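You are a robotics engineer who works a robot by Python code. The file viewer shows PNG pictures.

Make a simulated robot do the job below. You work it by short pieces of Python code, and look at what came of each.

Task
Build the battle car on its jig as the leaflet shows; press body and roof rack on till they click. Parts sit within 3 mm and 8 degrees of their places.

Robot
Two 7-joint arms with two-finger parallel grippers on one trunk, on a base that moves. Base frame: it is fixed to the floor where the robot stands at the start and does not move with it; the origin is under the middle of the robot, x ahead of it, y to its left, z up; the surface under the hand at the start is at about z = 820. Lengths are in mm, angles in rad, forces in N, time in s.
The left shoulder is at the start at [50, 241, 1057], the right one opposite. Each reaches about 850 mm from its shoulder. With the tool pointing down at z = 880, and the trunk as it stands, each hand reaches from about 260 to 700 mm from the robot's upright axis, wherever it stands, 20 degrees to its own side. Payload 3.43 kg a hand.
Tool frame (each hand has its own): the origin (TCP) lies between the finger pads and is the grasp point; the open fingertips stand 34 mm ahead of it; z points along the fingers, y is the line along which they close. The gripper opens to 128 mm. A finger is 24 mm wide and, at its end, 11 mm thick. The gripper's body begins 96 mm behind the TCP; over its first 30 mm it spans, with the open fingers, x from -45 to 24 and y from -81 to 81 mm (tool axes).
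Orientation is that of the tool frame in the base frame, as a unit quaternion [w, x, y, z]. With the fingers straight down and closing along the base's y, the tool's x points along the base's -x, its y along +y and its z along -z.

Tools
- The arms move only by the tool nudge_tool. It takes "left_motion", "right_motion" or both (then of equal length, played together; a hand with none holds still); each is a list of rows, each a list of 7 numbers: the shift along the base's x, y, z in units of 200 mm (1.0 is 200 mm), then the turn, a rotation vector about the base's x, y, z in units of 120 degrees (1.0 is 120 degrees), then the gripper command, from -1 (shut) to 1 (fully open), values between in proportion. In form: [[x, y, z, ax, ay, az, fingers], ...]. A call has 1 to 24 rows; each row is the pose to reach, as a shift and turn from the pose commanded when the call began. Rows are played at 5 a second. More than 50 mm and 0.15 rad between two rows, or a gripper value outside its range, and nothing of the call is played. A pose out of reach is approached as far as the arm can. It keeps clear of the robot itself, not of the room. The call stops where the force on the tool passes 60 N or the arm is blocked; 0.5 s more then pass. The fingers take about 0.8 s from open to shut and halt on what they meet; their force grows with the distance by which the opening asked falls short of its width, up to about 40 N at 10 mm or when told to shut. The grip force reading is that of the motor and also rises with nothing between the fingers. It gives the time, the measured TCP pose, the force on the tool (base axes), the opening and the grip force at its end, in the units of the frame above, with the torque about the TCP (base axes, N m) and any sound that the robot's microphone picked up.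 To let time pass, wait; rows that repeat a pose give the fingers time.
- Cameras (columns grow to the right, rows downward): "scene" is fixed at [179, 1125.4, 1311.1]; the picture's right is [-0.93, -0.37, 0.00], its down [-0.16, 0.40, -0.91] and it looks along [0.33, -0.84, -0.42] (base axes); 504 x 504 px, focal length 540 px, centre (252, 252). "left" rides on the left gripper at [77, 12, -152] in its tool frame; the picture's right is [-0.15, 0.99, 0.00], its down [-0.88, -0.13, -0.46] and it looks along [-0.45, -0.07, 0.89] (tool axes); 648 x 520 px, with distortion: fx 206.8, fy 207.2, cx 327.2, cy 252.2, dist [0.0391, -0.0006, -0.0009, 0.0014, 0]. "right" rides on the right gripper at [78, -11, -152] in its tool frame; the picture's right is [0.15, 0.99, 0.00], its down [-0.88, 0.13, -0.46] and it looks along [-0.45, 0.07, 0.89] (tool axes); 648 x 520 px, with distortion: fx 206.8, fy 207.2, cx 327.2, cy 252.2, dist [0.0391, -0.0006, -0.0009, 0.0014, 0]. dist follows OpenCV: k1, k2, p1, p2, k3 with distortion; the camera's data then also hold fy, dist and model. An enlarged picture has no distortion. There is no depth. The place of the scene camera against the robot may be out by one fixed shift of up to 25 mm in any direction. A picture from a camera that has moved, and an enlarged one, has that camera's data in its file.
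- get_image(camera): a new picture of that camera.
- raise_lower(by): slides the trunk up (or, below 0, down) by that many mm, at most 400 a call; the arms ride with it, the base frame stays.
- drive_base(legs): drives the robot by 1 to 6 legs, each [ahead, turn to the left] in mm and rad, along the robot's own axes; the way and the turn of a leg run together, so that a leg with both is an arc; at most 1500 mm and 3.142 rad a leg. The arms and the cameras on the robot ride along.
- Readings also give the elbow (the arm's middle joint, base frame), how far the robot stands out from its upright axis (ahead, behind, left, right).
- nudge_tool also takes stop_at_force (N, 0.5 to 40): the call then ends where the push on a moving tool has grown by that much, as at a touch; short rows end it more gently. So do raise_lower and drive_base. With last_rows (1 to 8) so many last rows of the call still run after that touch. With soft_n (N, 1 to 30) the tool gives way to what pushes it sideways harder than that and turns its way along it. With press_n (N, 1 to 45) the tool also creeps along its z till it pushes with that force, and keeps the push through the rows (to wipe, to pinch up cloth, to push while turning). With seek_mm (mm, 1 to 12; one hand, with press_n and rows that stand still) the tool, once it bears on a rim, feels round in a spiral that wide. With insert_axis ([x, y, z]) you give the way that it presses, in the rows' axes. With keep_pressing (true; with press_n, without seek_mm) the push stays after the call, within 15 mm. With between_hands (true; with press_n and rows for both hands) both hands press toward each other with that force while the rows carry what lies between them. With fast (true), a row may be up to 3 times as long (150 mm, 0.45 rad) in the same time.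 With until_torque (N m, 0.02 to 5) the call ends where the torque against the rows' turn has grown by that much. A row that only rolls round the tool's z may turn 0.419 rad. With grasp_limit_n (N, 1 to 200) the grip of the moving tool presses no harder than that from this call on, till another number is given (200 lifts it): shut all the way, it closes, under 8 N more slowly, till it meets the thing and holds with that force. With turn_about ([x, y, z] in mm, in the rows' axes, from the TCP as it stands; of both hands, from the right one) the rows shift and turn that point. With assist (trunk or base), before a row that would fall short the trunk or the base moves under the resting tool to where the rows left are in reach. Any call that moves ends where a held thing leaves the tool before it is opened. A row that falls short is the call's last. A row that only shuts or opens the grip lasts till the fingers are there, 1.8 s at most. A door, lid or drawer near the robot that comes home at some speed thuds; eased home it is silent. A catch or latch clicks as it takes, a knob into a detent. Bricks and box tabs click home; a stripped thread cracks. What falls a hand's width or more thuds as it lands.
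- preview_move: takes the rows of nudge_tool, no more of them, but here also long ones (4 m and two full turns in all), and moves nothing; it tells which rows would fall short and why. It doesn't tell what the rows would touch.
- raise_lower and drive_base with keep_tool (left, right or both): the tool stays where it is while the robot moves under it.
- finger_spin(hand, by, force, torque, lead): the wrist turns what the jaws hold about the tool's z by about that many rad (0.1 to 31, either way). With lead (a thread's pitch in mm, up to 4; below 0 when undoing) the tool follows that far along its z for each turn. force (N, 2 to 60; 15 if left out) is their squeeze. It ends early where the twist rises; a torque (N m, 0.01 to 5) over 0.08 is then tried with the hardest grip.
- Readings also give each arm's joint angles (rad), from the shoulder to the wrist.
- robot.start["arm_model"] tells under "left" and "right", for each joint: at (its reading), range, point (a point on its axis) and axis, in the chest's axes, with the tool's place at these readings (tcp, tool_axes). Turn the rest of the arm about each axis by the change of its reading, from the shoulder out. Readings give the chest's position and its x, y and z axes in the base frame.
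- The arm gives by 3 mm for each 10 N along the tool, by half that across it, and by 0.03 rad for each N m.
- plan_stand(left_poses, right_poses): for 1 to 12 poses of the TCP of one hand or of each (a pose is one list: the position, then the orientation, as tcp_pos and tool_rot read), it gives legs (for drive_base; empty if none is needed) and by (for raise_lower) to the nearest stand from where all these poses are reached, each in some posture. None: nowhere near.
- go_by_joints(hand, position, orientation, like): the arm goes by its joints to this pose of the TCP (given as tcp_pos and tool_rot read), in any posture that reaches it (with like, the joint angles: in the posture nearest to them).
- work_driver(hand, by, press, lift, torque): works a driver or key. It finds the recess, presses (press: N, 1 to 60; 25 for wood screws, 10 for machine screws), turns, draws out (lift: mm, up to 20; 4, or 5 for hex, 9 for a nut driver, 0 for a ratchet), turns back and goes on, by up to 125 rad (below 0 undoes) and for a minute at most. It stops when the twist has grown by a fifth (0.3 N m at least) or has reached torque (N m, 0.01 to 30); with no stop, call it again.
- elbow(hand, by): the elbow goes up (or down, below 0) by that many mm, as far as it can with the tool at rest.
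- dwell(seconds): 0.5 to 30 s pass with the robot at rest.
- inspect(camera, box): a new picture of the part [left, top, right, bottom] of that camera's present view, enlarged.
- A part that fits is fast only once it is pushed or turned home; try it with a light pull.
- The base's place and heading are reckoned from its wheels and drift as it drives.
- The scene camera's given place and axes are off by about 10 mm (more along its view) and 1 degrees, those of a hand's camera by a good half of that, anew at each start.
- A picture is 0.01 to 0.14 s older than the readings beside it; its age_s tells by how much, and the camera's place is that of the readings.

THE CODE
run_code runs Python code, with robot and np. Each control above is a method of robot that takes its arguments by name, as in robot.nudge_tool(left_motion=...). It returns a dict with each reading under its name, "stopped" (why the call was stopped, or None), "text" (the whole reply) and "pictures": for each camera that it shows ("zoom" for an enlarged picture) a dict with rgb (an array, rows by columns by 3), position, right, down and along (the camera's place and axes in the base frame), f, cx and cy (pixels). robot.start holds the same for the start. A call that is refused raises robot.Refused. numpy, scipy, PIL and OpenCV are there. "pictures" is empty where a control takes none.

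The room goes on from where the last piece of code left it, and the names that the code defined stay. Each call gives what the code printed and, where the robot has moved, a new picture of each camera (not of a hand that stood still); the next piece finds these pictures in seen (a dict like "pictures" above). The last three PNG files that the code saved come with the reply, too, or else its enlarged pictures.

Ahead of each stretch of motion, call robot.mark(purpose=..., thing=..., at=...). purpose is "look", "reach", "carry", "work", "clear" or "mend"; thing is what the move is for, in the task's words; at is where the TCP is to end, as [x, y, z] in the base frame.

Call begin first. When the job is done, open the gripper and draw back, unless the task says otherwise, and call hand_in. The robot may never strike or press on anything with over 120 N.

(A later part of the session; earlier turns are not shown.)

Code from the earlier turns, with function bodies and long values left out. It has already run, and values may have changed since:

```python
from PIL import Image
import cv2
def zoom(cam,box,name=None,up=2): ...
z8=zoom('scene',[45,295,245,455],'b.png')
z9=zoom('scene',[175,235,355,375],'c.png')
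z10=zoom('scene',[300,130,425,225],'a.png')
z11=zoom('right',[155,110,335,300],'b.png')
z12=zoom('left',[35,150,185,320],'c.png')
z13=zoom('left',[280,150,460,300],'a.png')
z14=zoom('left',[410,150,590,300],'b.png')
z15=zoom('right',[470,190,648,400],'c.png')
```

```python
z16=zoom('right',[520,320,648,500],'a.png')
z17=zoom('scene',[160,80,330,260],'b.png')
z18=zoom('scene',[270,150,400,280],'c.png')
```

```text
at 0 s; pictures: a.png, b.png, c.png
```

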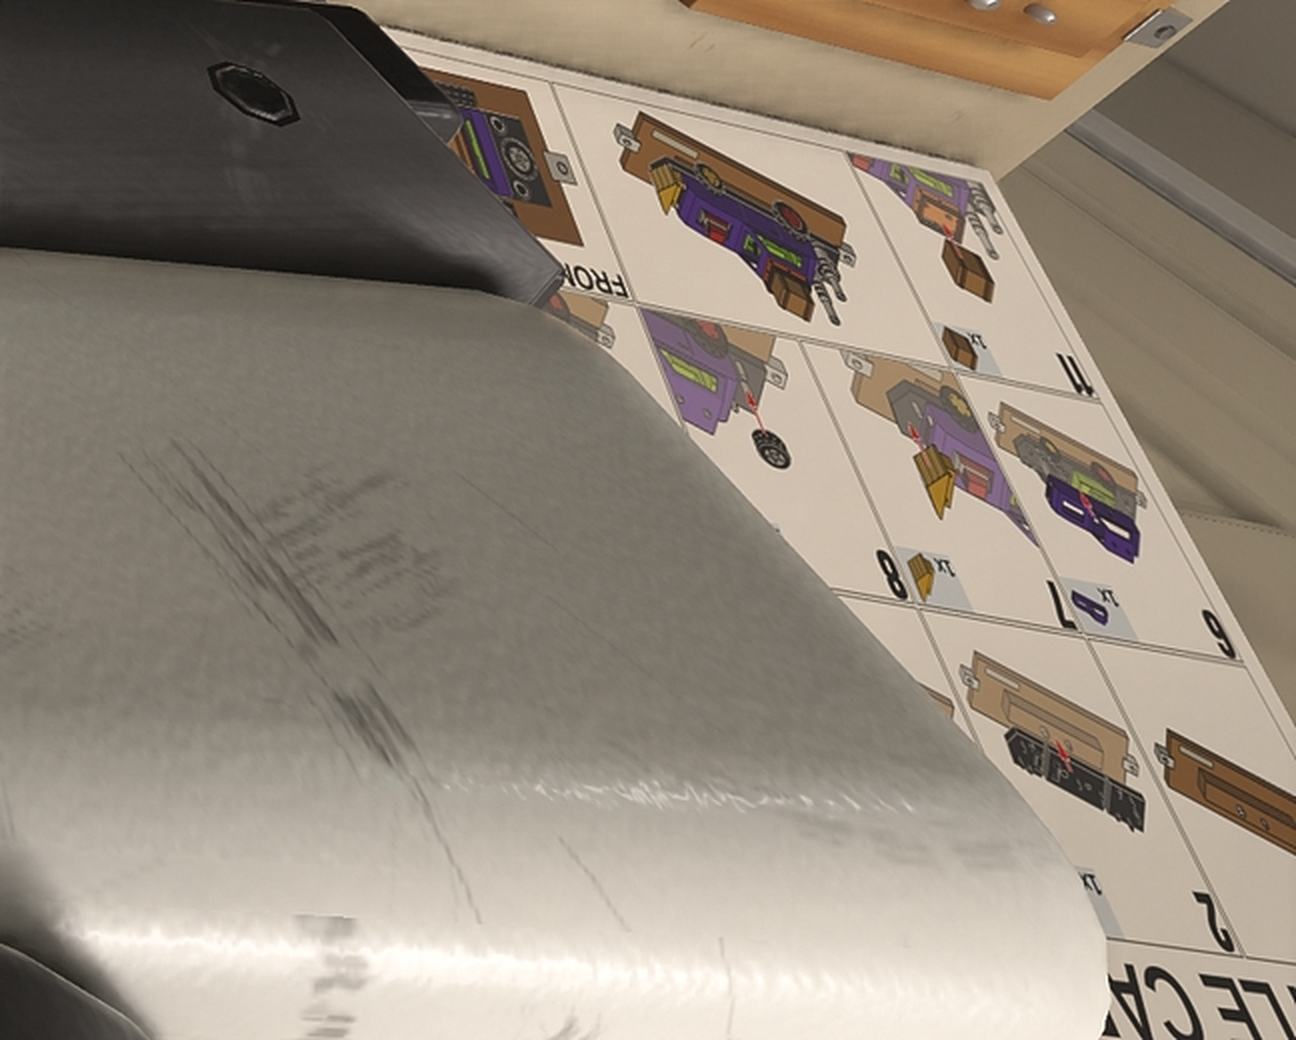

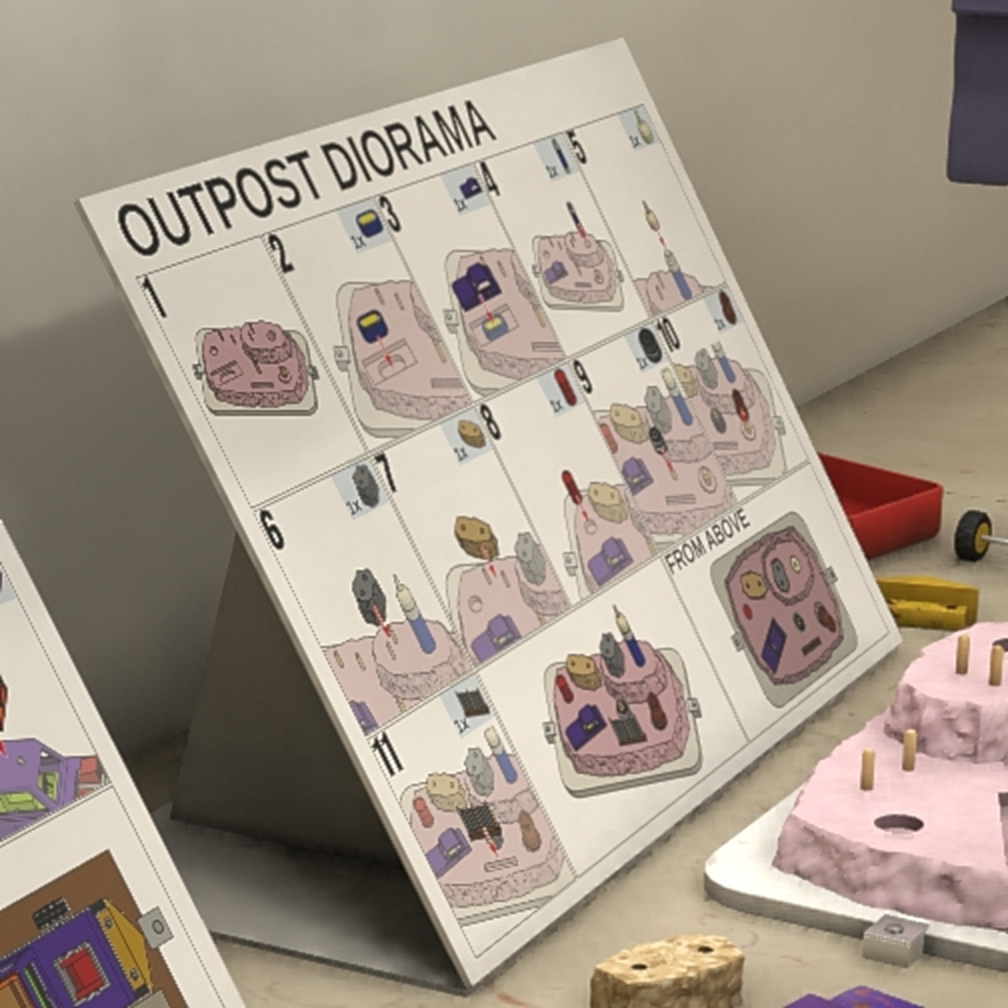

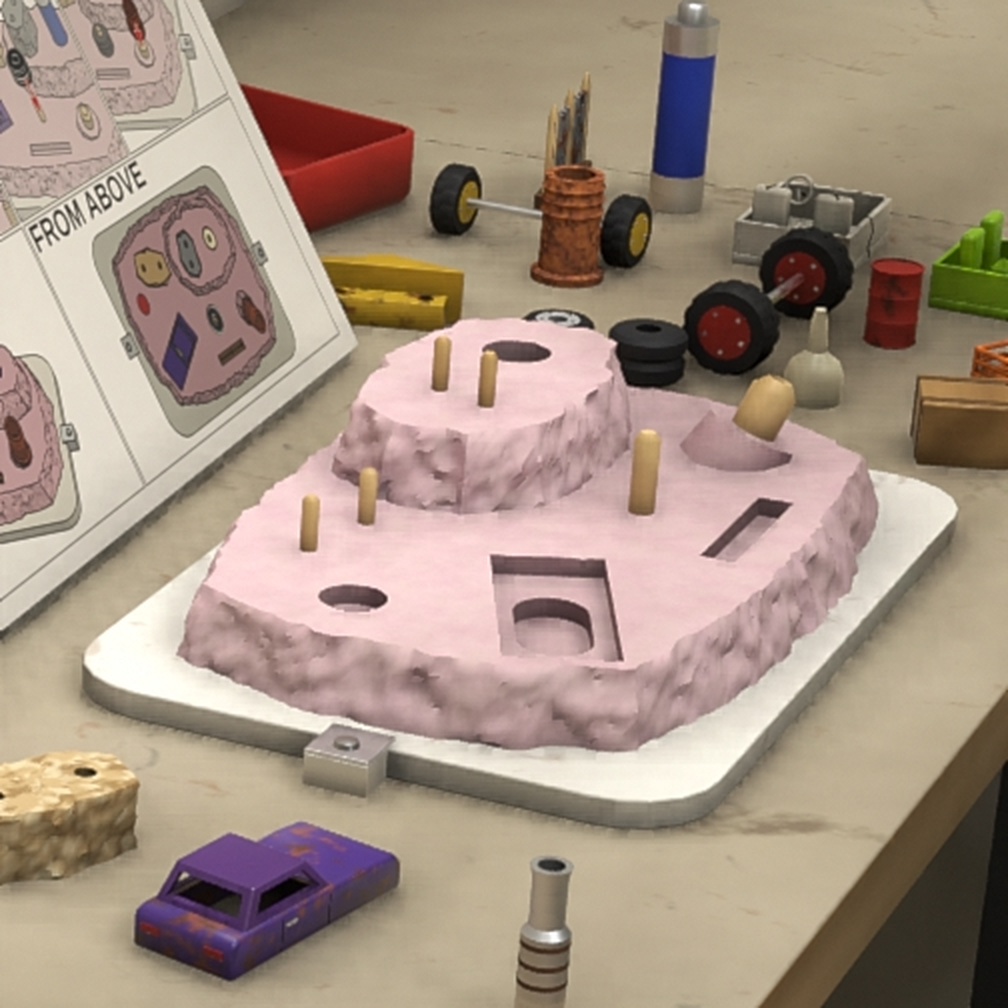

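```python
from scipy.spatial.transform import Rotation as Rot
np.set_printoptions(precision=2,suppress=True,linewidth=160)
def ray(p,u,v,s=1):
    u=u/s; v=v/s
    if 'dist' in p and p['dist'] is not None:
        K=np.array([[p['f'],0,p['cx']],[0,p.get('fy',p['f']),p['cy']],[0,0,1]])
        x,y=cv2.undistortPoints(np.array([[[u,v]]],float),K,np.array(p['dist']))[0,0]
    else:
        x=(u-p['cx'])/p['f']; y=(v-p['cy'])/p.get('fy',p['f'])
    d=p['right']*x+p['down']*y+p['along']
    return np.array(p['position'],float),d/np.linalg.norm(d)
def onz(p,u,v,z,s=2):
    o,d=ray(p,u,v,s); return o+d*(z-o[2])/d[2]
def tri(obs,s=2):
    A=np.zeros((3,3));b=np.zeros(3);R=[]
    for p,u,v in obs:
        o,d=ray(p,u,v,s);M=np.eye(3)-np.outer(d,d);A+=M;b+=M@o;R.append((o,M))
    X=np.linalg.solve(A,b)
    return X,[round(float(np.linalg.norm(M@(X-o))),2) for o,M in R]
def proj(p,X,s=2):
    X=np.atleast_2d(X)-p['position']
    c=np.stack([X@p['right'],X@p['down'],X@p['along']],1)
    if 'dist' in p:
        K=np.array([[p['f'],0,p['cx']],[0,p.get('fy',p['f']),p['cy']],[0,0,1]])
        return cv2.projectPoints(c,np.zeros(3),np.zeros(3),K,np.array(p['dist']))[0][:,0]*s
    return np.stack([p['f']*c[:,0]/c[:,2]+p['cx'],p.get('fy',p['f'])*c[:,1]/c[:,2]+p['cy']],1)*s
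print({a:(b if a!='rgb' else b.shape) for a,b in z13.items()})
print('chassis big hole',tri([(z13,692,555),(z15,660,451),(z9,381,413)]),tri([(z13,692,555),(z15,660,451)]))
print('chassis small hole',tri([(z13,671,479),(z15,685,395),(z9,479,423)]),tri([(z13,671,479),(z15,685,395)]))
print('stack1 top',tri([(z13,376,183),(z15,726,144),(z9,930,261)]),tri([(z13,376,183),(z15,726,144)]))
print('stack2 top',tri([(z15,843,609),(z9,92,415)]))
print('jig corner',tri([(z14,243,513),(z15,941,492),(z8,794,297)]))
print('jig corner2',tri([(z14,797,518),(z15,1254,583),(z8,334,700)]))
print('jig corner3',tri([(z14,697,749),(z15,1092,713),(z8,52,573)]))
print('jig pin big',tri([(z14,468,658),(z15,1042,631),(z8,484,326)]))
print('jig pin small',tri([(z14,555,659),(z15,1092,646),(z8,411,384)]))
print('body studs',tri([(z14,667,320),(z8,829,455)]),tri([(z14,733,314),(z8,790,499)]))
print('spare',tri([(z11,820,652),(z12,860,563),(z10,338,612)]),tri([(z11,820,652),(z12,860,563)]))
print('crate corner',tri([(z11,944,215),(z12,711,179)]))
print('table corner',onz(z14,1109,42,820), 'edge',onz(z14,0,30,820),onz(z13,0,26,820),onz(z12,100,2,820),onz(z11,918,0,820))
print('leaflet base',onz(z13,526,844,820),onz(z14,692,846,820))
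for n,(u,v) in dict(cabin=(490,180),rack=(772,158),crate=(992,265),redax=(725,466),spare=(820,652),ram=(800,795),rock=(745,940),yel1=(550,605),tube=(350,570)).items():
    print(n,onz(z11,u,v,835))
for n,(u,v) in dict(yel1=(635,585),yel2=(692,722),pipe=(725,605),scrap=(760,880)).items():
    print(n,onz(z12,u,v,835))
```

```text
{'position': array([ 282.8,  262.1, 1319.6]), 'right': array([0.15, 0.99, 0.  ]), 'down': array([ 0.88, -0.13,  0.46]), 'along': array([ 0.45, -0.07, -0.89]), 'f': 724.7, 'cx': 178.0, 'cy': 353.0, 'age_s': 0.101, 'rgb': (520, 648, 3)}
chassis big hole (array([489.37, 349.25, 835.23]), [4.76, 12.86, 14.73]) (array([488.72, 356.13, 819.5 ]), [4.09, 4.09])
chassis small hole (array([459.36, 342.75, 835.26]), [4.9, 12.42, 13.68]) (array([458.6 , 350.01, 819.24]), [4.02, 4.02])
stack1 top (array([341.38, 252.1 , 872.61]), [7.69, 11.7, 11.25]) (array([339.57, 259.78, 853.39]), [3.33, 3.33])
stack2 top (array([543.48, 437.98, 869.74]), [15.11, 15.11])
jig corner (array([495.62, 497.67, 831.65]), [2.39, 13.95, 14.71])
jig corner2 (array([526.68, 696.01, 828.32]), [0.46, 14.33, 13.95])
jig corner3 (array([621.16, 684.67, 828.6 ]), [1.93, 15.05, 16.45])
jig pin big (array([555.15, 573.37, 851.96]), [2.04, 15.24, 17.04])
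jig pin small (array([560.02, 604.42, 851.75]), [1.74, 14.71, 16.31])
body studs (array([438.35, 604.85, 871.78]), [5.25, 5.25]) (array([439.73, 624.74, 871.47]), [5.41, 5.41])
spare (array([ 439.44, -214.09,  845.15]), [10.01, 10.87, 16.3]) (array([ 439.83, -223.51,  821.82]), [0.29, 0.29])
crate corner (array([ 286.44, -189.52,  828.83]), [0.68, 0.68])
table corner [381.02 760.08 820.  ] edge [326.09 417.05 820.  ] [283.79 149.98 820.  ] [ 201.34 -373.5   820.  ] [ 230.1  -203.02  820.  ]
leaflet base [609.02 283.58 820.  ] [672.14 697.79 820.  ]
cabin [ 295.99 -325.59  835.  ]
rack [ 277.66 -241.28  835.  ]
crate [ 297.37 -172.76  835.  ]
redax [ 372.15 -255.2   835.  ]
spare [ 434.63 -221.03  835.  ]
ram [ 494.98 -226.45  835.  ]
rock [ 566.7 -246.9  835. ]
yel1 [ 430.59 -316.77  835.  ]
tube [ 427.62 -385.24  835.  ]
yel1 [ 430.86 -307.74  835.  ]
yel2 [ 495.59 -323.18  835.  ]
pipe [ 444.94 -276.24  835.  ]
scrap [ 580.11 -342.27  835.  ]
at 0 s; pictures: none, as the robot has not moved
```

```python
z19=zoom('scene',[200,180,504,504],'a.png')
z20=zoom('right',[130,0,648,260],'b.png')
z21=zoom('left',[0,0,340,200],'c.png')
def qdown(yaw):
    # yaw: turn about base z from the start orientation (tool x -> -x, tool y -> +y), degrees
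    R=Rot.from_euler('z',yaw,degrees=True)*Rot.from_quat([0,1,0,0])
    x,y,z,w=R.as_quat(); return [w,x,y,z]
def P(x,y,z,yaw): return [x,y,z]+qdown(yaw)
poses=[P(572,675,900,0),P(545,500,900,0),P(470,345,856,0),P(440,620,880,0),P(296,-326,860,-60),P(470,-320,860,-60),P(640,-260,870,-60),P(297,-172,860,-60),P(340,258,880,0)]
for kw in (dict(left_poses=poses),dict(right_poses=poses),dict(left_poses=poses[:4]+poses[-1:],right_poses=poses[4:8])):
    try:
        r=robot.plan_stand(**kw); print(r['text'])
    except Exception as e: print(e)
```

```text
legs: None
by: None
legs: None
by: None
legs: [[0.0, 1.107], [335.4, 0.0], [0.0, -1.107]]
by: 100.0
at 0 s; pictures: scene, a.png, b.png, c.png
```

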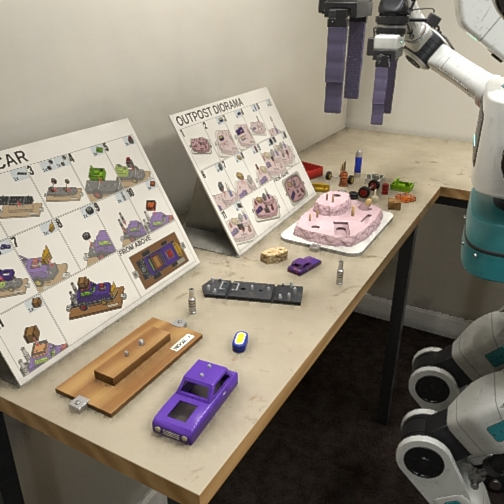

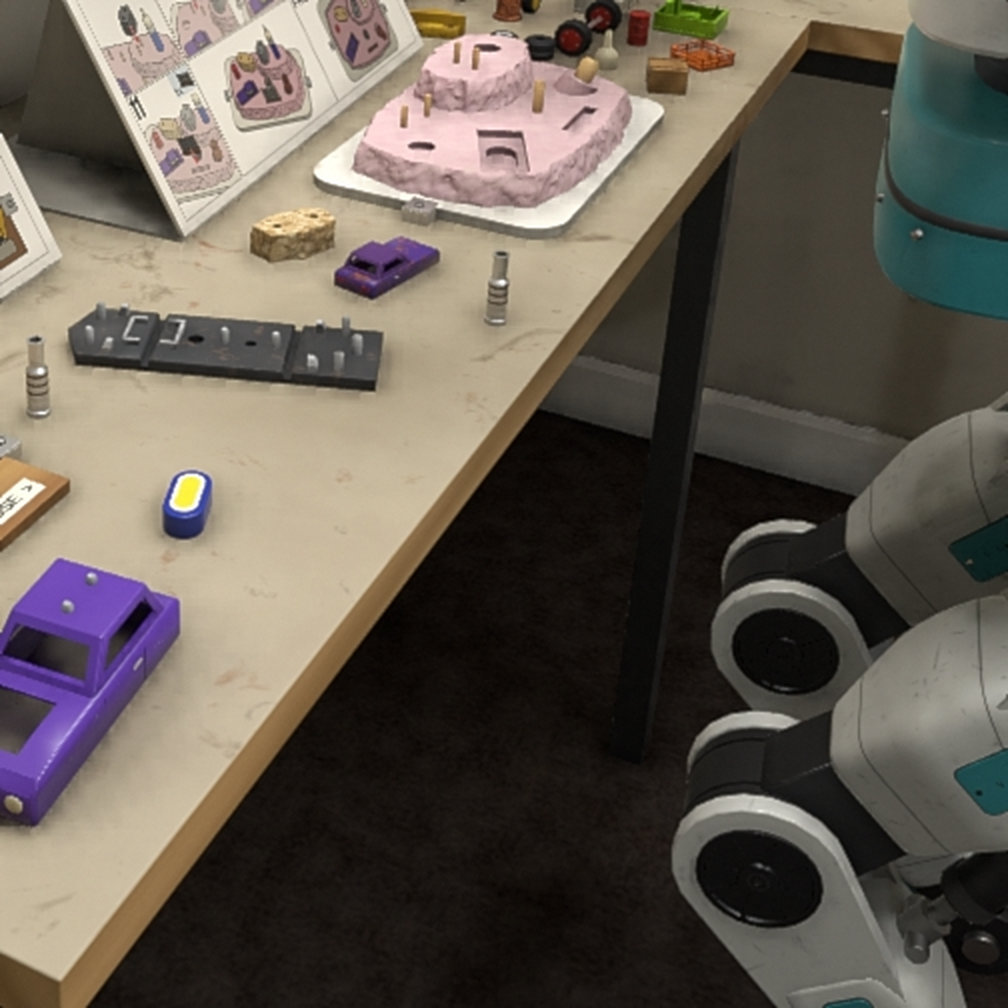

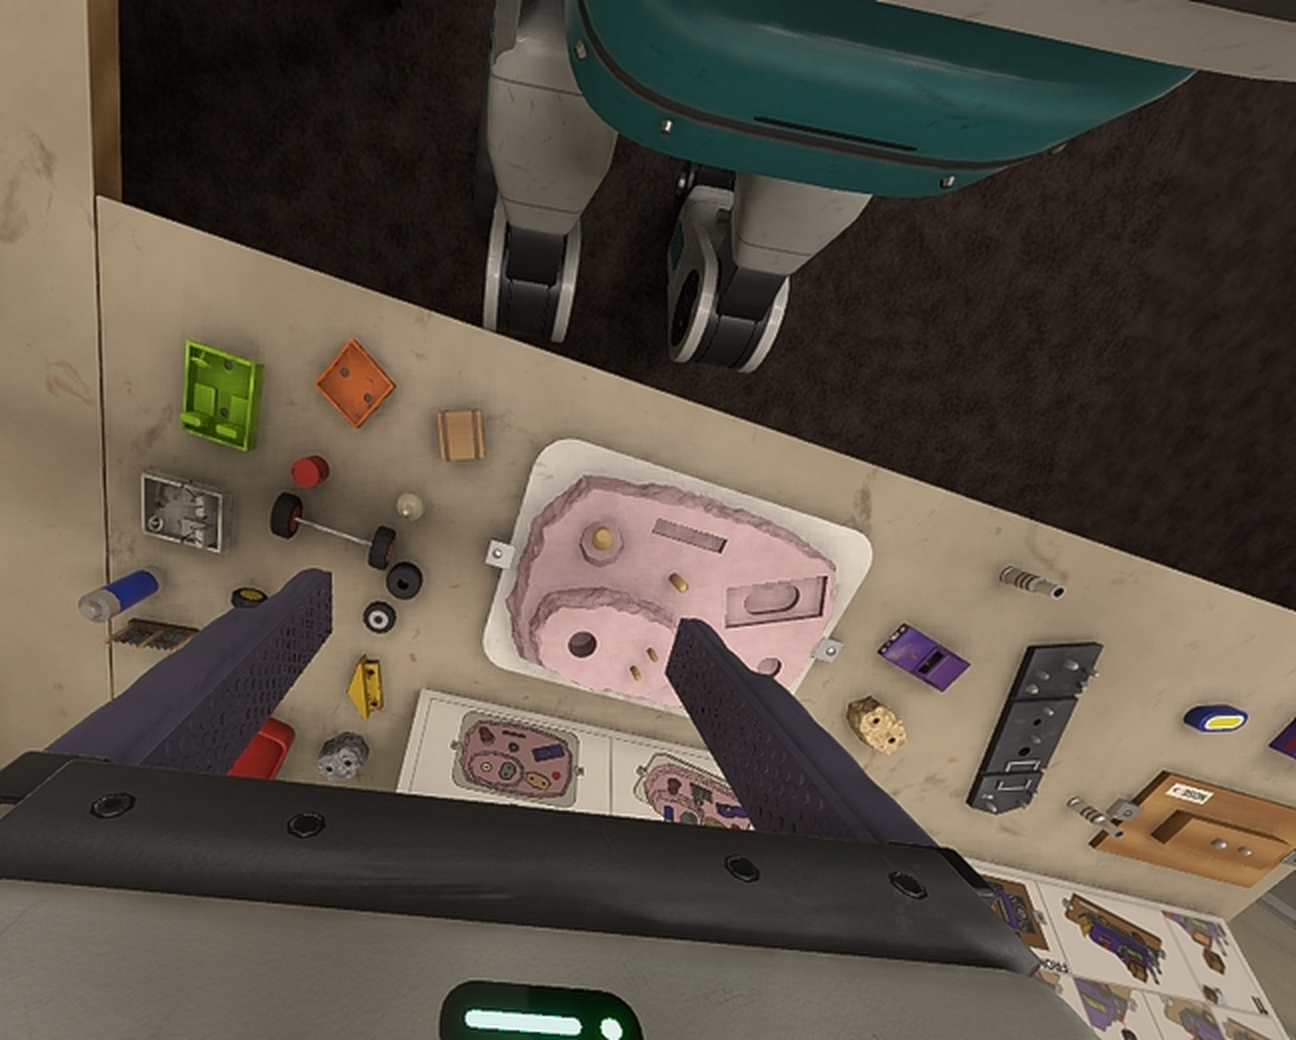

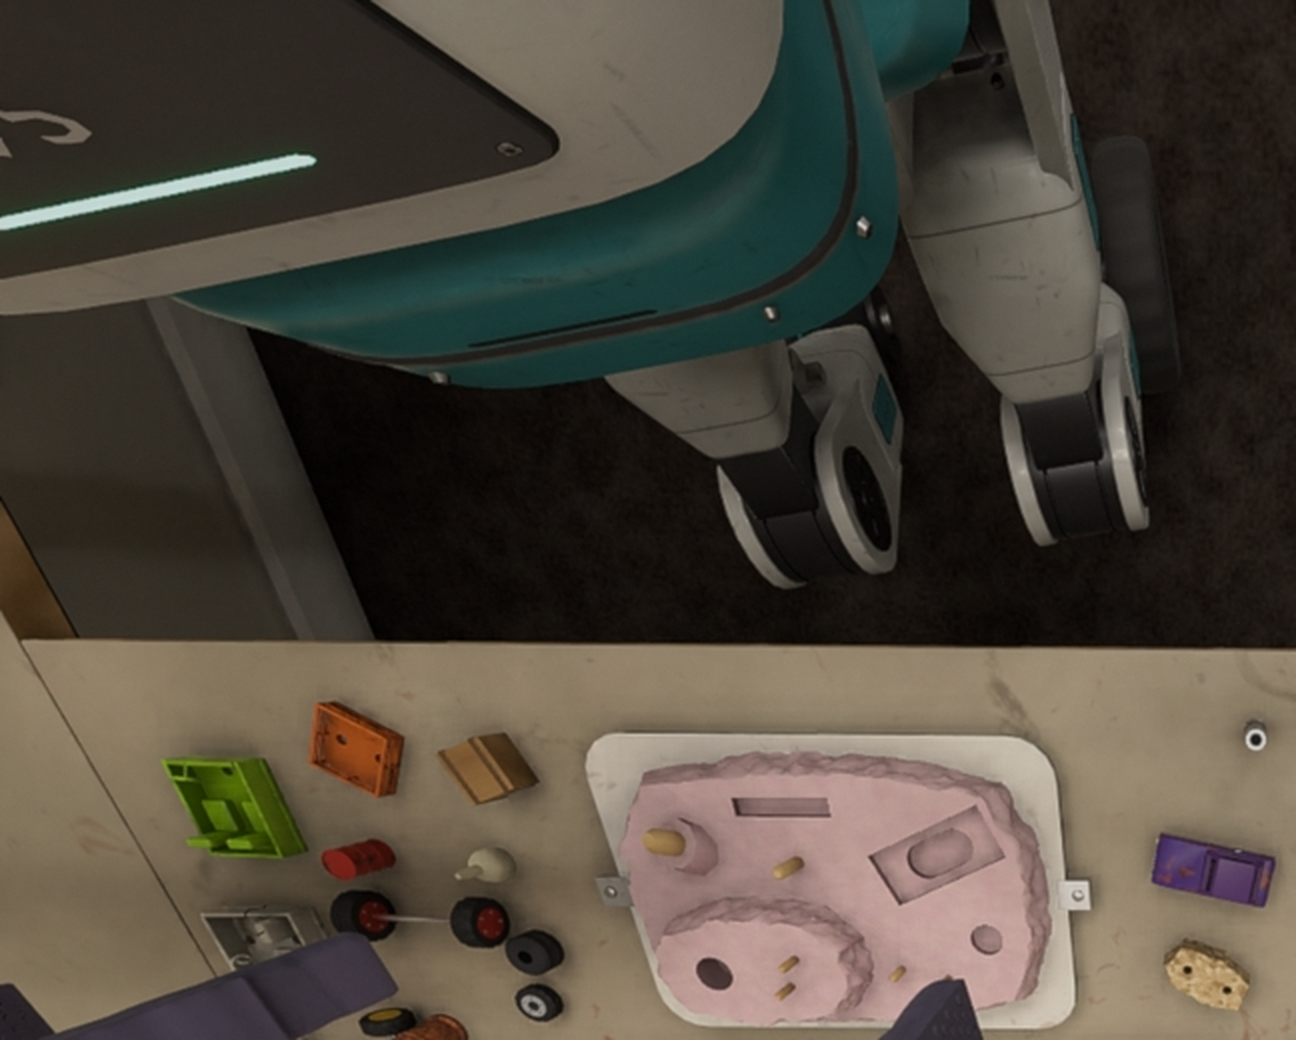

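```python
print('boltA',tri([(z20,667,126),(z21,440,378)]))
print('boltB',tri([(z20,947,181),(z21,770,313)]))
print('boltC',tri([(z20,1058,150),(z21,864,227)]),tri([(z20,1058,150),(z21,864,227),(z19,917,235)]))
print('kneeL',tri([(z20,722,365),(z21,1092,535)]))
print('inner corner',tri([(z20,98,197),(z21,20,638)]))
print('leg foot',onz(z19,630,760,0))
print('leaflet top', )
AM=robot.start['arm_model']
def fk(side,q,full=False):
    m=AM[side]; R=np.eye(3); t=np.zeros(3); pts=[];axs=[]
    for i in range(7):
        a=np.array(m['axis'][i],float);a/=np.linalg.norm(a);p=np.array(m['point'][i],float)
        pts.append(R@p+t);axs.append(R@a)
        Ri=Rot.from_rotvec(a*(q[i]-m['at'][i])).as_matrix()
        t=R@(p-Ri@p)+t;R=R@Ri
    T=R@np.array(m['tcp'])+t; RT=R@np.array(m['tool_axes']).T
    return (T,RT,np.array(pts),np.array(axs)) if full else (T,RT)
for s in ('left','right'):
    T,RT,pts,axs=fk(s,np.zeros(7),True); print(s,T,'\n',RT,'\n',pts,'\n',axs)
```

```text
boltA (array([136.38, -81.45, 843.39]), [0.96, 0.96])
boltB (array([135.83,  74.  , 842.33]), [1.49, 1.49])
boltC (array([115.48, 125.08, 843.32]), [1.11, 1.11]) (array([122.83, 120.2 , 864.93]), [8.44, 10.82, 8.23])
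kneeL (array([196.38, 130.89, 390.22]), [3.11, 3.11])
inner corner (array([ 199.16, -402.99,  803.54]), [2.42, 2.42])
leg foot [ 282.72 -353.23    0.  ]
leaflet top
left [  50.01  241.11 -846.  ] 
 [[-1. -0. -0.]
 [-0.  1. -0.]
 [ 0. -0. -1.]] 
 [[  50.    176.8     0.  ]
 [  50.    241.2     0.  ]
 [  49.99  241.26  -92.96]
 [  69.97  241.23 -309.97]
 [  49.96  241.19 -405.97]
 [  49.99  241.09 -610.  ]
 [  50.02  241.11 -665.  ]] 
 [[ 0. -1.  0.]
 [ 1.  0.  0.]
 [-0.  0.  1.]
 [ 0. -1.  0.]
 [ 0.  0.  1.]
 [ 0. -1.  0.]
 [ 0.  0.  1.]]
right [  50.22 -241.1  -846.06] 
 [[-1.  0.  0.]
 [ 0.  1.  0.]
 [-0.  0. -1.]] 
 [[  50.   -176.7     0.  ]
 [  50.   -241.1     0.  ]
 [  50.04 -241.17  -93.01]
 [  70.08 -241.1  -310.04]
 [  50.14 -241.11 -406.01]
 [  50.1  -241.11 -610.06]
 [  50.19 -241.11 -665.06]] 
 [[ 0. -1.  0.]
 [-1.  0. -0.]
 [-0.  0. -1.]
 [ 0. -1.  0.]
 [-0. -0. -1.]
 [-0. -1.  0.]
 [ 0.  0. -1.]]
at 0 s; pictures: none, as the robot has not moved
```

```python
R0=Rot.from_quat([0,1,0,0])
def Rz(d): return Rot.from_euler('z',d,degrees=True)
def q2R(q): return Rot.from_quat([q[1],q[2],q[3],q[0]])
st=robot.start
def hyp_rows(stand,dz,wps,side='left'):
    x0,y0,th=stand; p0=np.array(st[side+'_tcp_pos']); rows=[]
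    for (x,y,z,yaw) in wps:
        p=Rz(-th).apply([x-x0,y-y0,z-dz])
        rows.append(list((p-p0)/200)+[0,0,(yaw-th)/120,1.0])
    return rows
for stand in [(75,150,-62),(75,150,-55)]:
    wps=[(400,-100,1050,-80),(300,-320,960,-93),(296,-326,862,-93),(300,-320,1000,-93),(470,-50,1080,-60),(540,200,1100,0),(550,450,1050,50),(570,670,980,81),(570,670,900,81)]
    r=robot.preview_move(left_motion=hyp_rows(stand,80,wps)); print(stand,r['text']); print(r.keys())
```

```text
(75, 150, -62) left hand would fall short: row 2, 3, 4, 5, 7, 8, 9 (row 2: joint 1, 2 at its end (1 is at the shoulder); short by 188.0 mm and 0.175 rad; another posture of the arm reaches the last pose; with assist the robot looks for a place from which the rows are in reach)
dict_keys(['stopped', 'text', 'left hand would fall short', 'pictures'])
(75, 150, -55) left hand would fall short: row 2, 3, 4, 5, 7, 8, 9 (row 2: joint 1, 2 at its end (1 is at the shoulder); short by 250.0 mm and 0.227 rad; another posture of the arm reaches the last pose; with assist the robot looks for a place from which the rows are in reach)
dict_keys(['stopped', 'text', 'left hand would fall short', 'pictures'])
at 0 s; pictures: scene
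```

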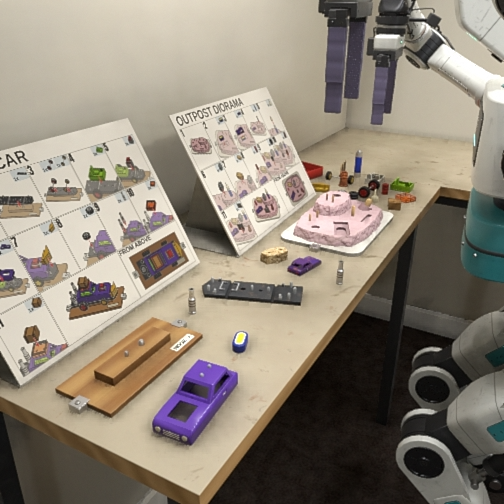

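```python
f1=zoom('left',[190,220,298,306],'a.png')
f2=zoom('left',[365,200,473,286],'b.png')
f3=zoom('left',[100,170,560,420],'c.png')
for nm,f in (('f1',f1),('f2',f2)):
    print(nm,f['f'],f['cx'],f['cy'])
Rt=q2R(st['left_tool_rot']);pt=np.array(st['left_tcp_pos'])
for sy,f in ((-1,f1),(1,f2)):
    for x in (-12,12):
        print(sy,x,proj(f,pt+Rt.apply([x,sy*64,34])),proj(f,pt+Rt.apply([x,sy*75,34])))
print(Rt.inv().apply(f1['position']-pt),Rt.inv().apply(np.array([f1['right'],f1['down'],f1['along']])).round(4).tolist())
print(st['left_tool_rot'],st['left_tcp_pos'])
```

```text
f1 1254.9 822.8 194.3
f2 1257.2 -224.3 314.8
-1 -12 [[912.33 443.35]] [[786.94 460.29]]
-1 12 [[828.86 183.51]] [[697.09 202.29]]
1 -12 [[345.28 477.98]] [[482.65 459.42]]
1 12 [[343.27 194.58]] [[488.33 173.9 ]]
[  78.49   12.3  -153.36] [[-0.1484, 0.9889, -0.0006], [-0.8807, -0.1324, -0.4545], [-0.4496, -0.067, 0.8907]]
[0.001, 0.0, 1.0, 0.0] [361.6, 249.8, 1166.4]
at 0 s; pictures: a.png, b.png, c.png
```

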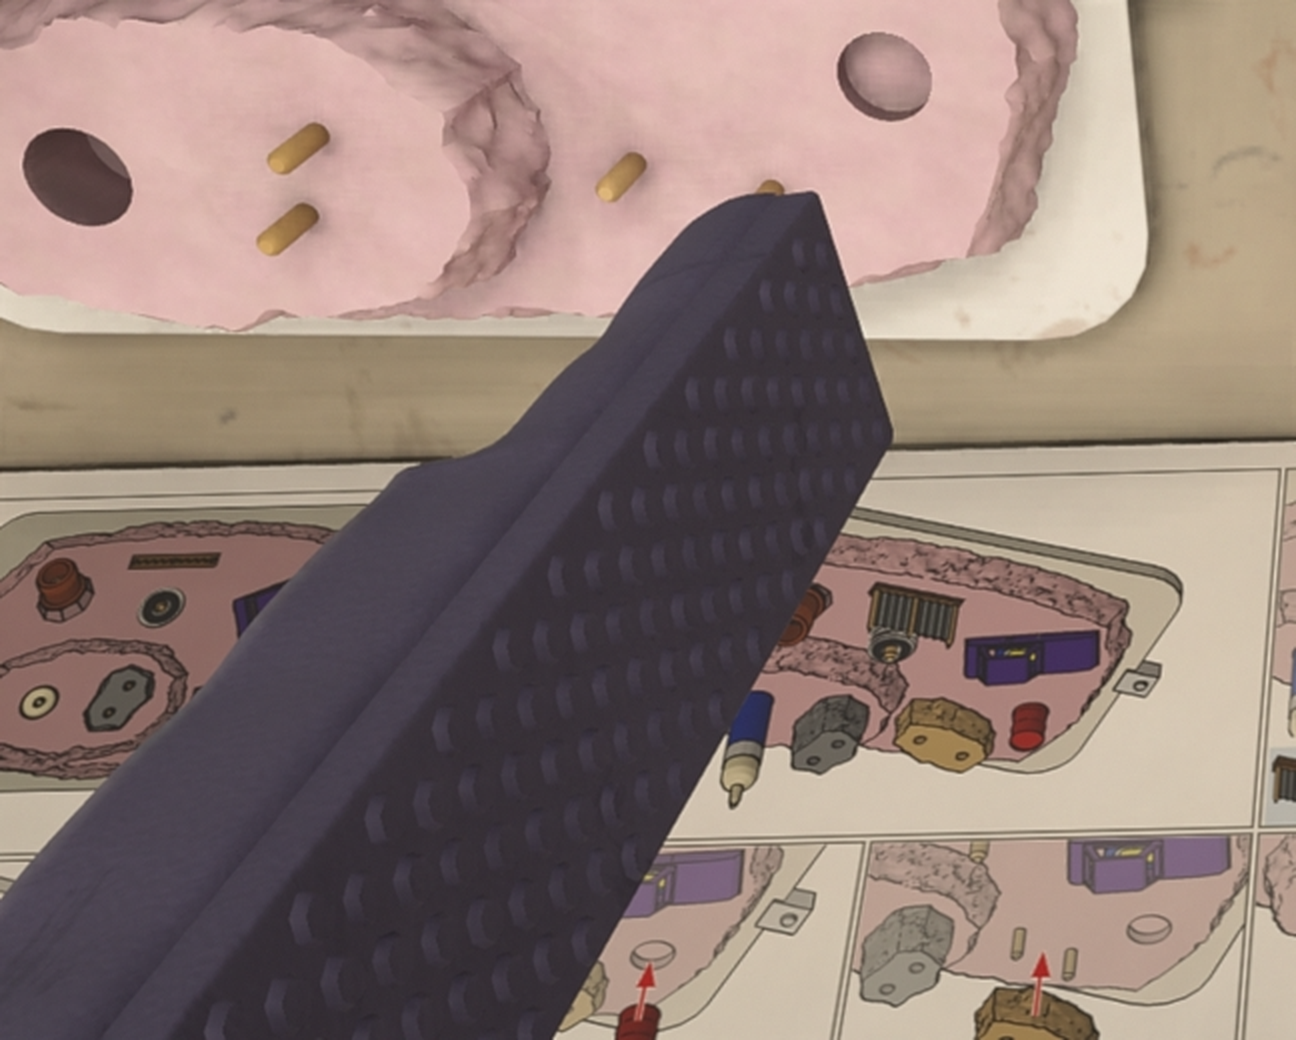

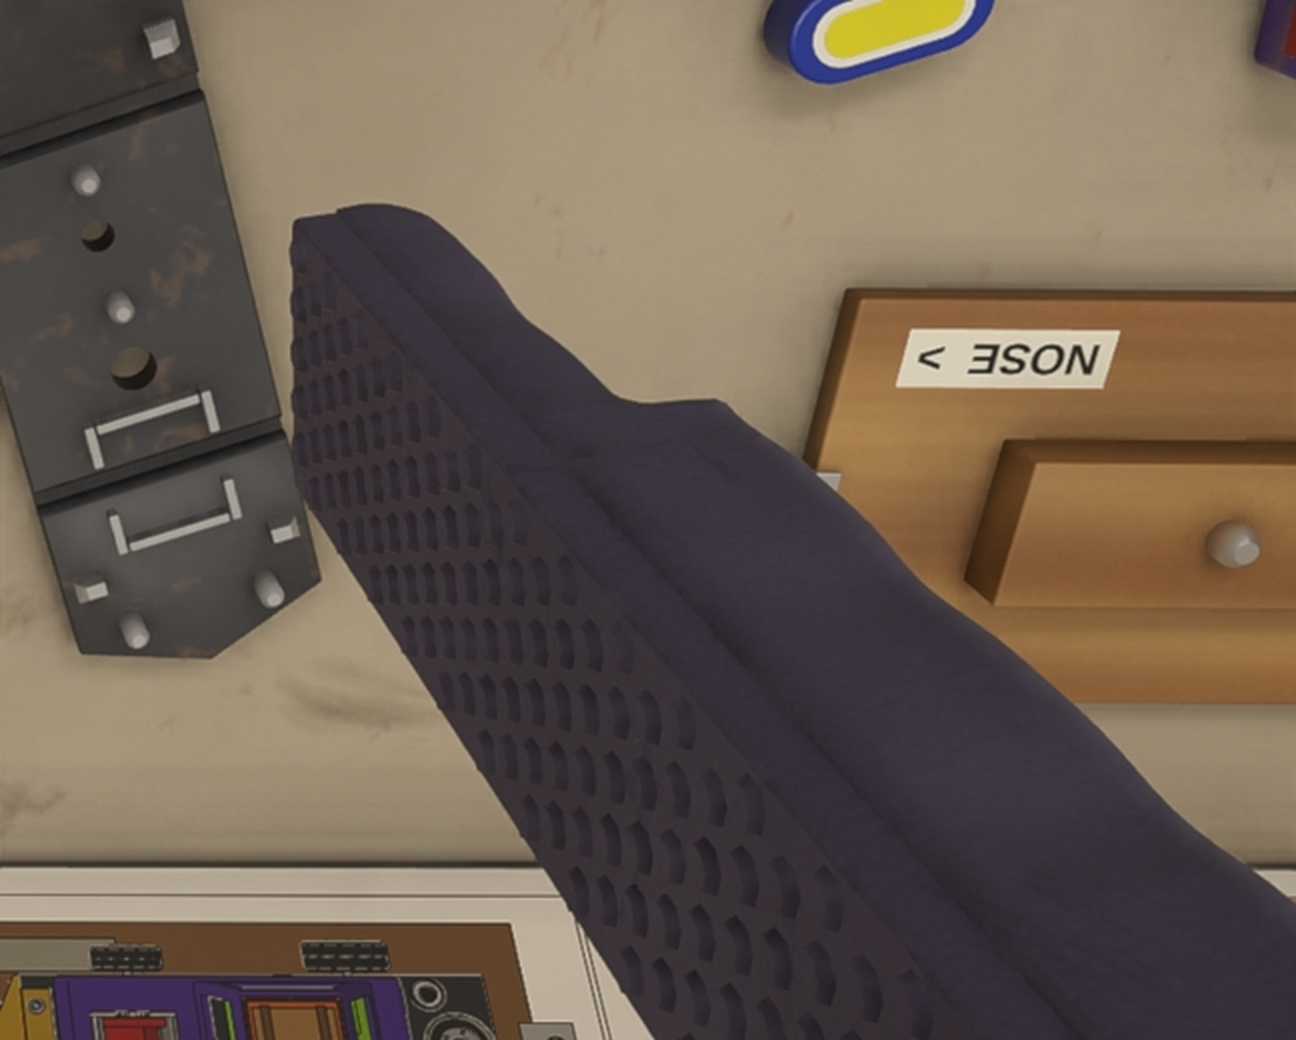

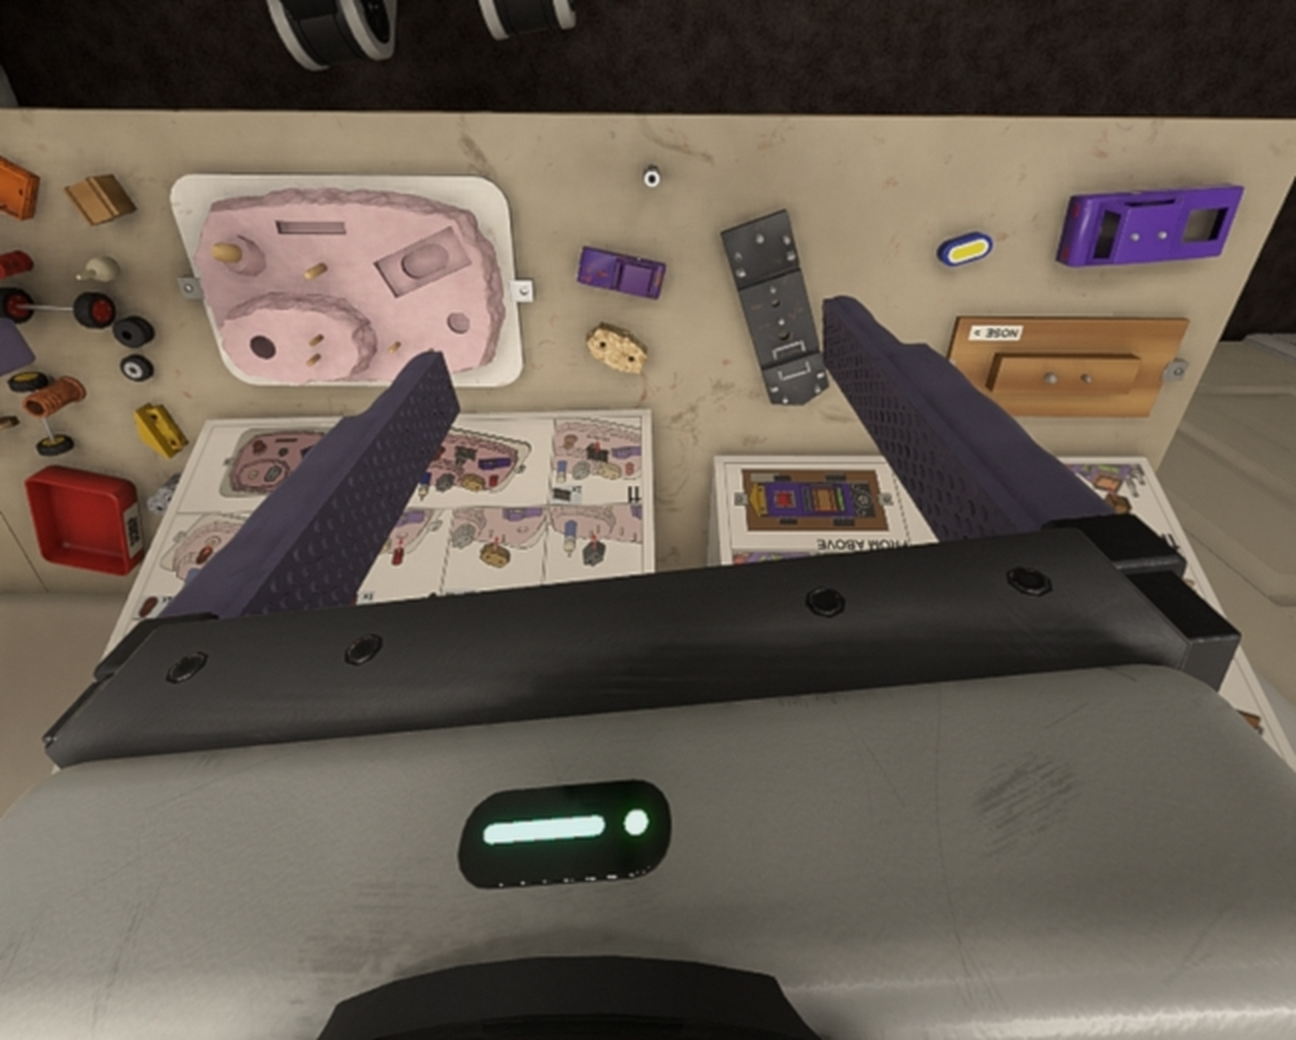

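```python
import time
def hyp_rows(wps,side='left',dz=0):
    p0=np.array(st[side+'_tcp_pos']); rows=[]
    for (x0,y0,th),(x,y,z,yaw) in wps:
        p=Rz(-th).apply([x-x0,y-y0,z-dz])
        rows.append(list((p-p0)/200)+[0,0,(yaw-th)/120,1.0])
    return rows
S0=(0,0,0)
for A,tj,tp in [((55,160),-50,-92),((60,200),-55,-92),((60,200),-60,-85)]:
    J=A+(tj,);K=A+(tp,)
    tests={'chassis':[(S0,(470,345,950,12)),(S0,(470,345,856,12)),(S0,(470,345,1000,12)),(J,(555,590,1000,-99)),(J,(555,590,880,-99)),(J,(572,680,890,-99)),(J,(545,500,890,-99))],
     'jig81':[(J,(555,590,1000,0)),(J,(555,590,880,81)),(J,(572,680,890,81)),(J,(545,500,890,81)),(J,(440,620,880,87))],
     'body':[(J,(555,590,1000,0)),(J,(440,620,980,-93)),(J,(440,620,870,-93))],
     'picks':[(K,(372,-255,980,-80)),(K,(372,-255,860,-80)),(K,(296,-326,860,-93)),(K,(278,-241,860,-57)),(K,(297,-172,860,-90)),(K,(470,-320,860,-100)),(K,(495,-226,860,-90)),(K,(640,-260,880,-90))]}
    for k,w in tests.items():
        r=robot.preview_move(left_motion=hyp_rows(w)); print(A,tj,tp,k,r['text'])
```

```text
(55, 160) -50 -92 chassis every row is in reach
(55, 160) -50 -92 jig81 left hand would fall short: row 5 (row 5: joint 2, 6 at its end (1 is at the shoulder); short by 131.0 mm and 0.07 rad; another posture of the arm reaches the last pose; with assist the robot looks for a place from which the rows are in reach)
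(55, 160) -50 -92 body left hand would fall short: row 2, 3 (row 2: joint 2, 6 at its end (1 is at the shoulder); short by 89.0 mm and 1.169 rad; another posture of the arm reaches the last pose; with assist the robot looks for a place from which the rows are in reach)
(55, 160) -50 -92 picks every row is in reach
(60, 200) -55 -92 chassis left hand would fall short: row 4, 5, 6, 7 (row 4: joint 2, 6 at its end (1 is at the shoulder); short by 45.0 mm and 0.07 rad; another posture of the arm reaches the last pose; with assist the robot looks for a place from which the rows are in reach)
(60, 200) -55 -92 jig81 left hand would fall short: row 1, 2, 3, 4, 5 (row 1: joint 2, 6 at its end (1 is at the shoulder); short by 108.0 mm and 0.175 rad; another posture of the arm reaches the last pose; with assist the robot looks for a place from which the rows are in reach)
(60, 200) -55 -92 body left hand would fall short: row 1, 2, 3 (row 1: joint 2, 6 at its end (1 is at the shoulder); short by 108.0 mm and 0.175 rad; another posture of the arm reaches the last pose; with assist the robot looks for a place from which the rows are in reach)
(60, 200) -55 -92 picks every row is in reach
(60, 200) -60 -85 chassis left hand would fall short: row 4, 5, 6, 7 (row 4: joint 2, 6 at its end (1 is at the shoulder); short by 138.0 mm and 0.192 rad; another posture of the arm reaches the last pose; with assist the robot looks for a place from which the rows are in reach)
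(60, 200) -60 -85 jig81 left hand would fall short: row 1, 2, 3, 4, 5 (row 1: joint 2, 6 at its end (1 is at the shoulder); short by 222.0 mm and 0.367 rad; another posture of the arm reaches the last pose; with assist the robot looks for a place from which the rows are in reach)
(60, 200) -60 -85 body left hand would fall short: row 1, 2, 3 (row 1: joint 2, 6 at its end (1 is at the shoulder); short by 222.0 mm and 0.367 rad; another posture of the arm reaches the last pose; with assist the robot looks for a place from which the rows are in reach)
(60, 200) -60 -85 picks left hand would fall short: row 3, 4 (row 3: joint 1, 2 at its end (1 is at the shoulder); short by 27.0 mm and 0.052 rad; another posture of the arm reaches the last pose; with assist the robot looks for a place from which the rows are in reach)
at 0 s; pictures: scene
```

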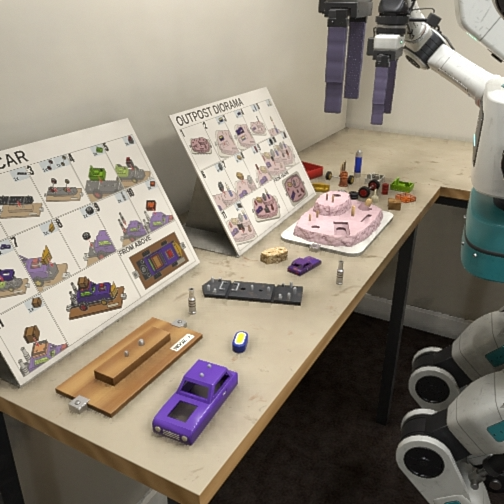

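```python
import pickle
from scipy.optimize import least_squares
VIEWS=[]; EPOCH=[0]; LAST=[dict(robot.start)]
def orth(M):
    U,_,Vt=np.linalg.svd(M); return U@Vt
# nominal hand-eye (camera axes as columns in tool frame)
NOM={'left':(orth(np.array([[-0.1484,0.9889,0.0],[-0.8803,-0.1322,-0.4556],[-0.4506,-0.0676,0.8902]]).T),np.array([77.3,11.8,-152.2])),
     'right':(orth(np.array([[0.1465,0.9892,0.0],[-0.8806,0.1304,-0.4556],[-0.4507,0.0667,0.8902]]).T),np.array([77.7,-11.3,-152.2]))}
def capture(cam,name,boxes=None):
    if boxes is None:
        if cam=='scene': boxes=[[x,y,x+168,y+168] for x in (0,140,280) for y in (70,200,330)]
        else: boxes=[[x,y,x+216,y+173] for x in (20,216,412) for y in (10,175)]
    tiles=[robot.inspect(camera=cam,box=b)['pictures']['zoom'] for b in boxes]
    t=tiles[0]; L=LAST[0]
    v=dict(cam=cam,name=name,tiles=tiles,epoch=EPOCH[0],Rrep=orth(np.array([t['right'],t['down'],t['along']]).T),prep=np.array(t['position'],float),id=len(VIEWS))
    if cam!='scene':
        v['tcp']=np.array(L[cam+'_tcp_pos']);v['rot']=q2R(L[cam+'_tool_rot']).as_matrix();v['q']=np.array(L[cam+'_joint angles']);v['w']=L[cam+'_gripper_width']
        v['chest']=np.array(L['chest position']);v['chax']=np.array(L['chest axes']).T
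    VIEWS.append(v); return v
def addtile(v,box):
    t=robot.inspect(camera=v['cam'],box=[int(round(b)) for b in box])['pictures']['zoom']; v['tiles'].append(t); return t
def campose(v):
    return (v['R'],v['p']) if 'R' in v else (v['Rrep'],v['prep'])
def sample(v,xn,yn):
    out=np.zeros(xn.shape+(3,),np.uint8); best=np.zeros(xn.shape)
    for t in v['tiles']:
        u=(t['f']*xn+t['cx']-PC).astype(np.float32); w=(t['f']*yn+t['cy']-PC).astype(np.float32); H,W=t['rgb'].shape[:2]
        m=(u>=1)&(u<=W-2)&(w>=1)&(w<=H-2)&(t['f']>best+1)
        if m.any():
            im=cv2.remap(t['rgb'],u,w,cv2.INTER_CUBIC); out[m]=im[m]; best[m]=t['f']
    return out,best>0
PC=0.5
def ortho(v,c,size,res,z,yaw=0):
    # picture: right = axis a (yaw-90deg), up = axis b (yaw): as seen from above
    n=(int(size[0]/res),int(size[1]/res))
    a=(np.arange(n[0])-(n[0]-1)/2)*res; b=-(np.arange(n[1])-(n[1]-1)/2)*res
    A,B=np.meshgrid(a,b); cy,sy=np.cos(np.radians(yaw)),np.sin(np.radians(yaw))
    X=np.stack([c[0]+B*cy+A*sy,c[1]+B*sy-A*cy,np.full_like(A,z)],-1)
    R,p=campose(v); C=(X-p)@R; zz=np.maximum(C[...,2],1e-3)
    im,m=sample(v,C[...,0]/zz,C[...,1]/zz); return im,m,X
t0=time.time()
vL0=capture('left','L0'); vR0=capture('right','R0'); vS0=capture('scene','S0')
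print(time.time()-t0)
for v,n in ((vL0,'a'),(vR0,'b'),(vS0,'c')):
    im,m,X=ortho(v,(480,180),(1300,600),0.9,820,-9); Image.fromarray(im).save(n+'.png')
for t in vL0['tiles']: print(t['f'],t['cx'],t['cy'],t['position'],t['along'])
```

```text
37.141093254089355
651.4 912.4 721.1 [ 282.8  262.1 1319.6] [ 0.45 -0.07 -0.89]
630.6 900.0 231.8 [ 282.8  262.1 1319.6] [ 0.45 -0.07 -0.89]
629.8 334.1 713.6 [ 282.8  262.1 1319.6] [ 0.45 -0.07 -0.89]
626.6 333.9 232.0 [ 282.8  262.1 1319.6] [ 0.45 -0.07 -0.89]
651.4 -241.2 720.4 [ 282.8  262.1 1319.6] [ 0.45 -0.07 -0.89]
631.2 -230.3 231.8 [ 282.8  262.1 1319.6] [ 0.45 -0.07 -0.89]
at 0 s; pictures: a.png, b.png, c.png
```

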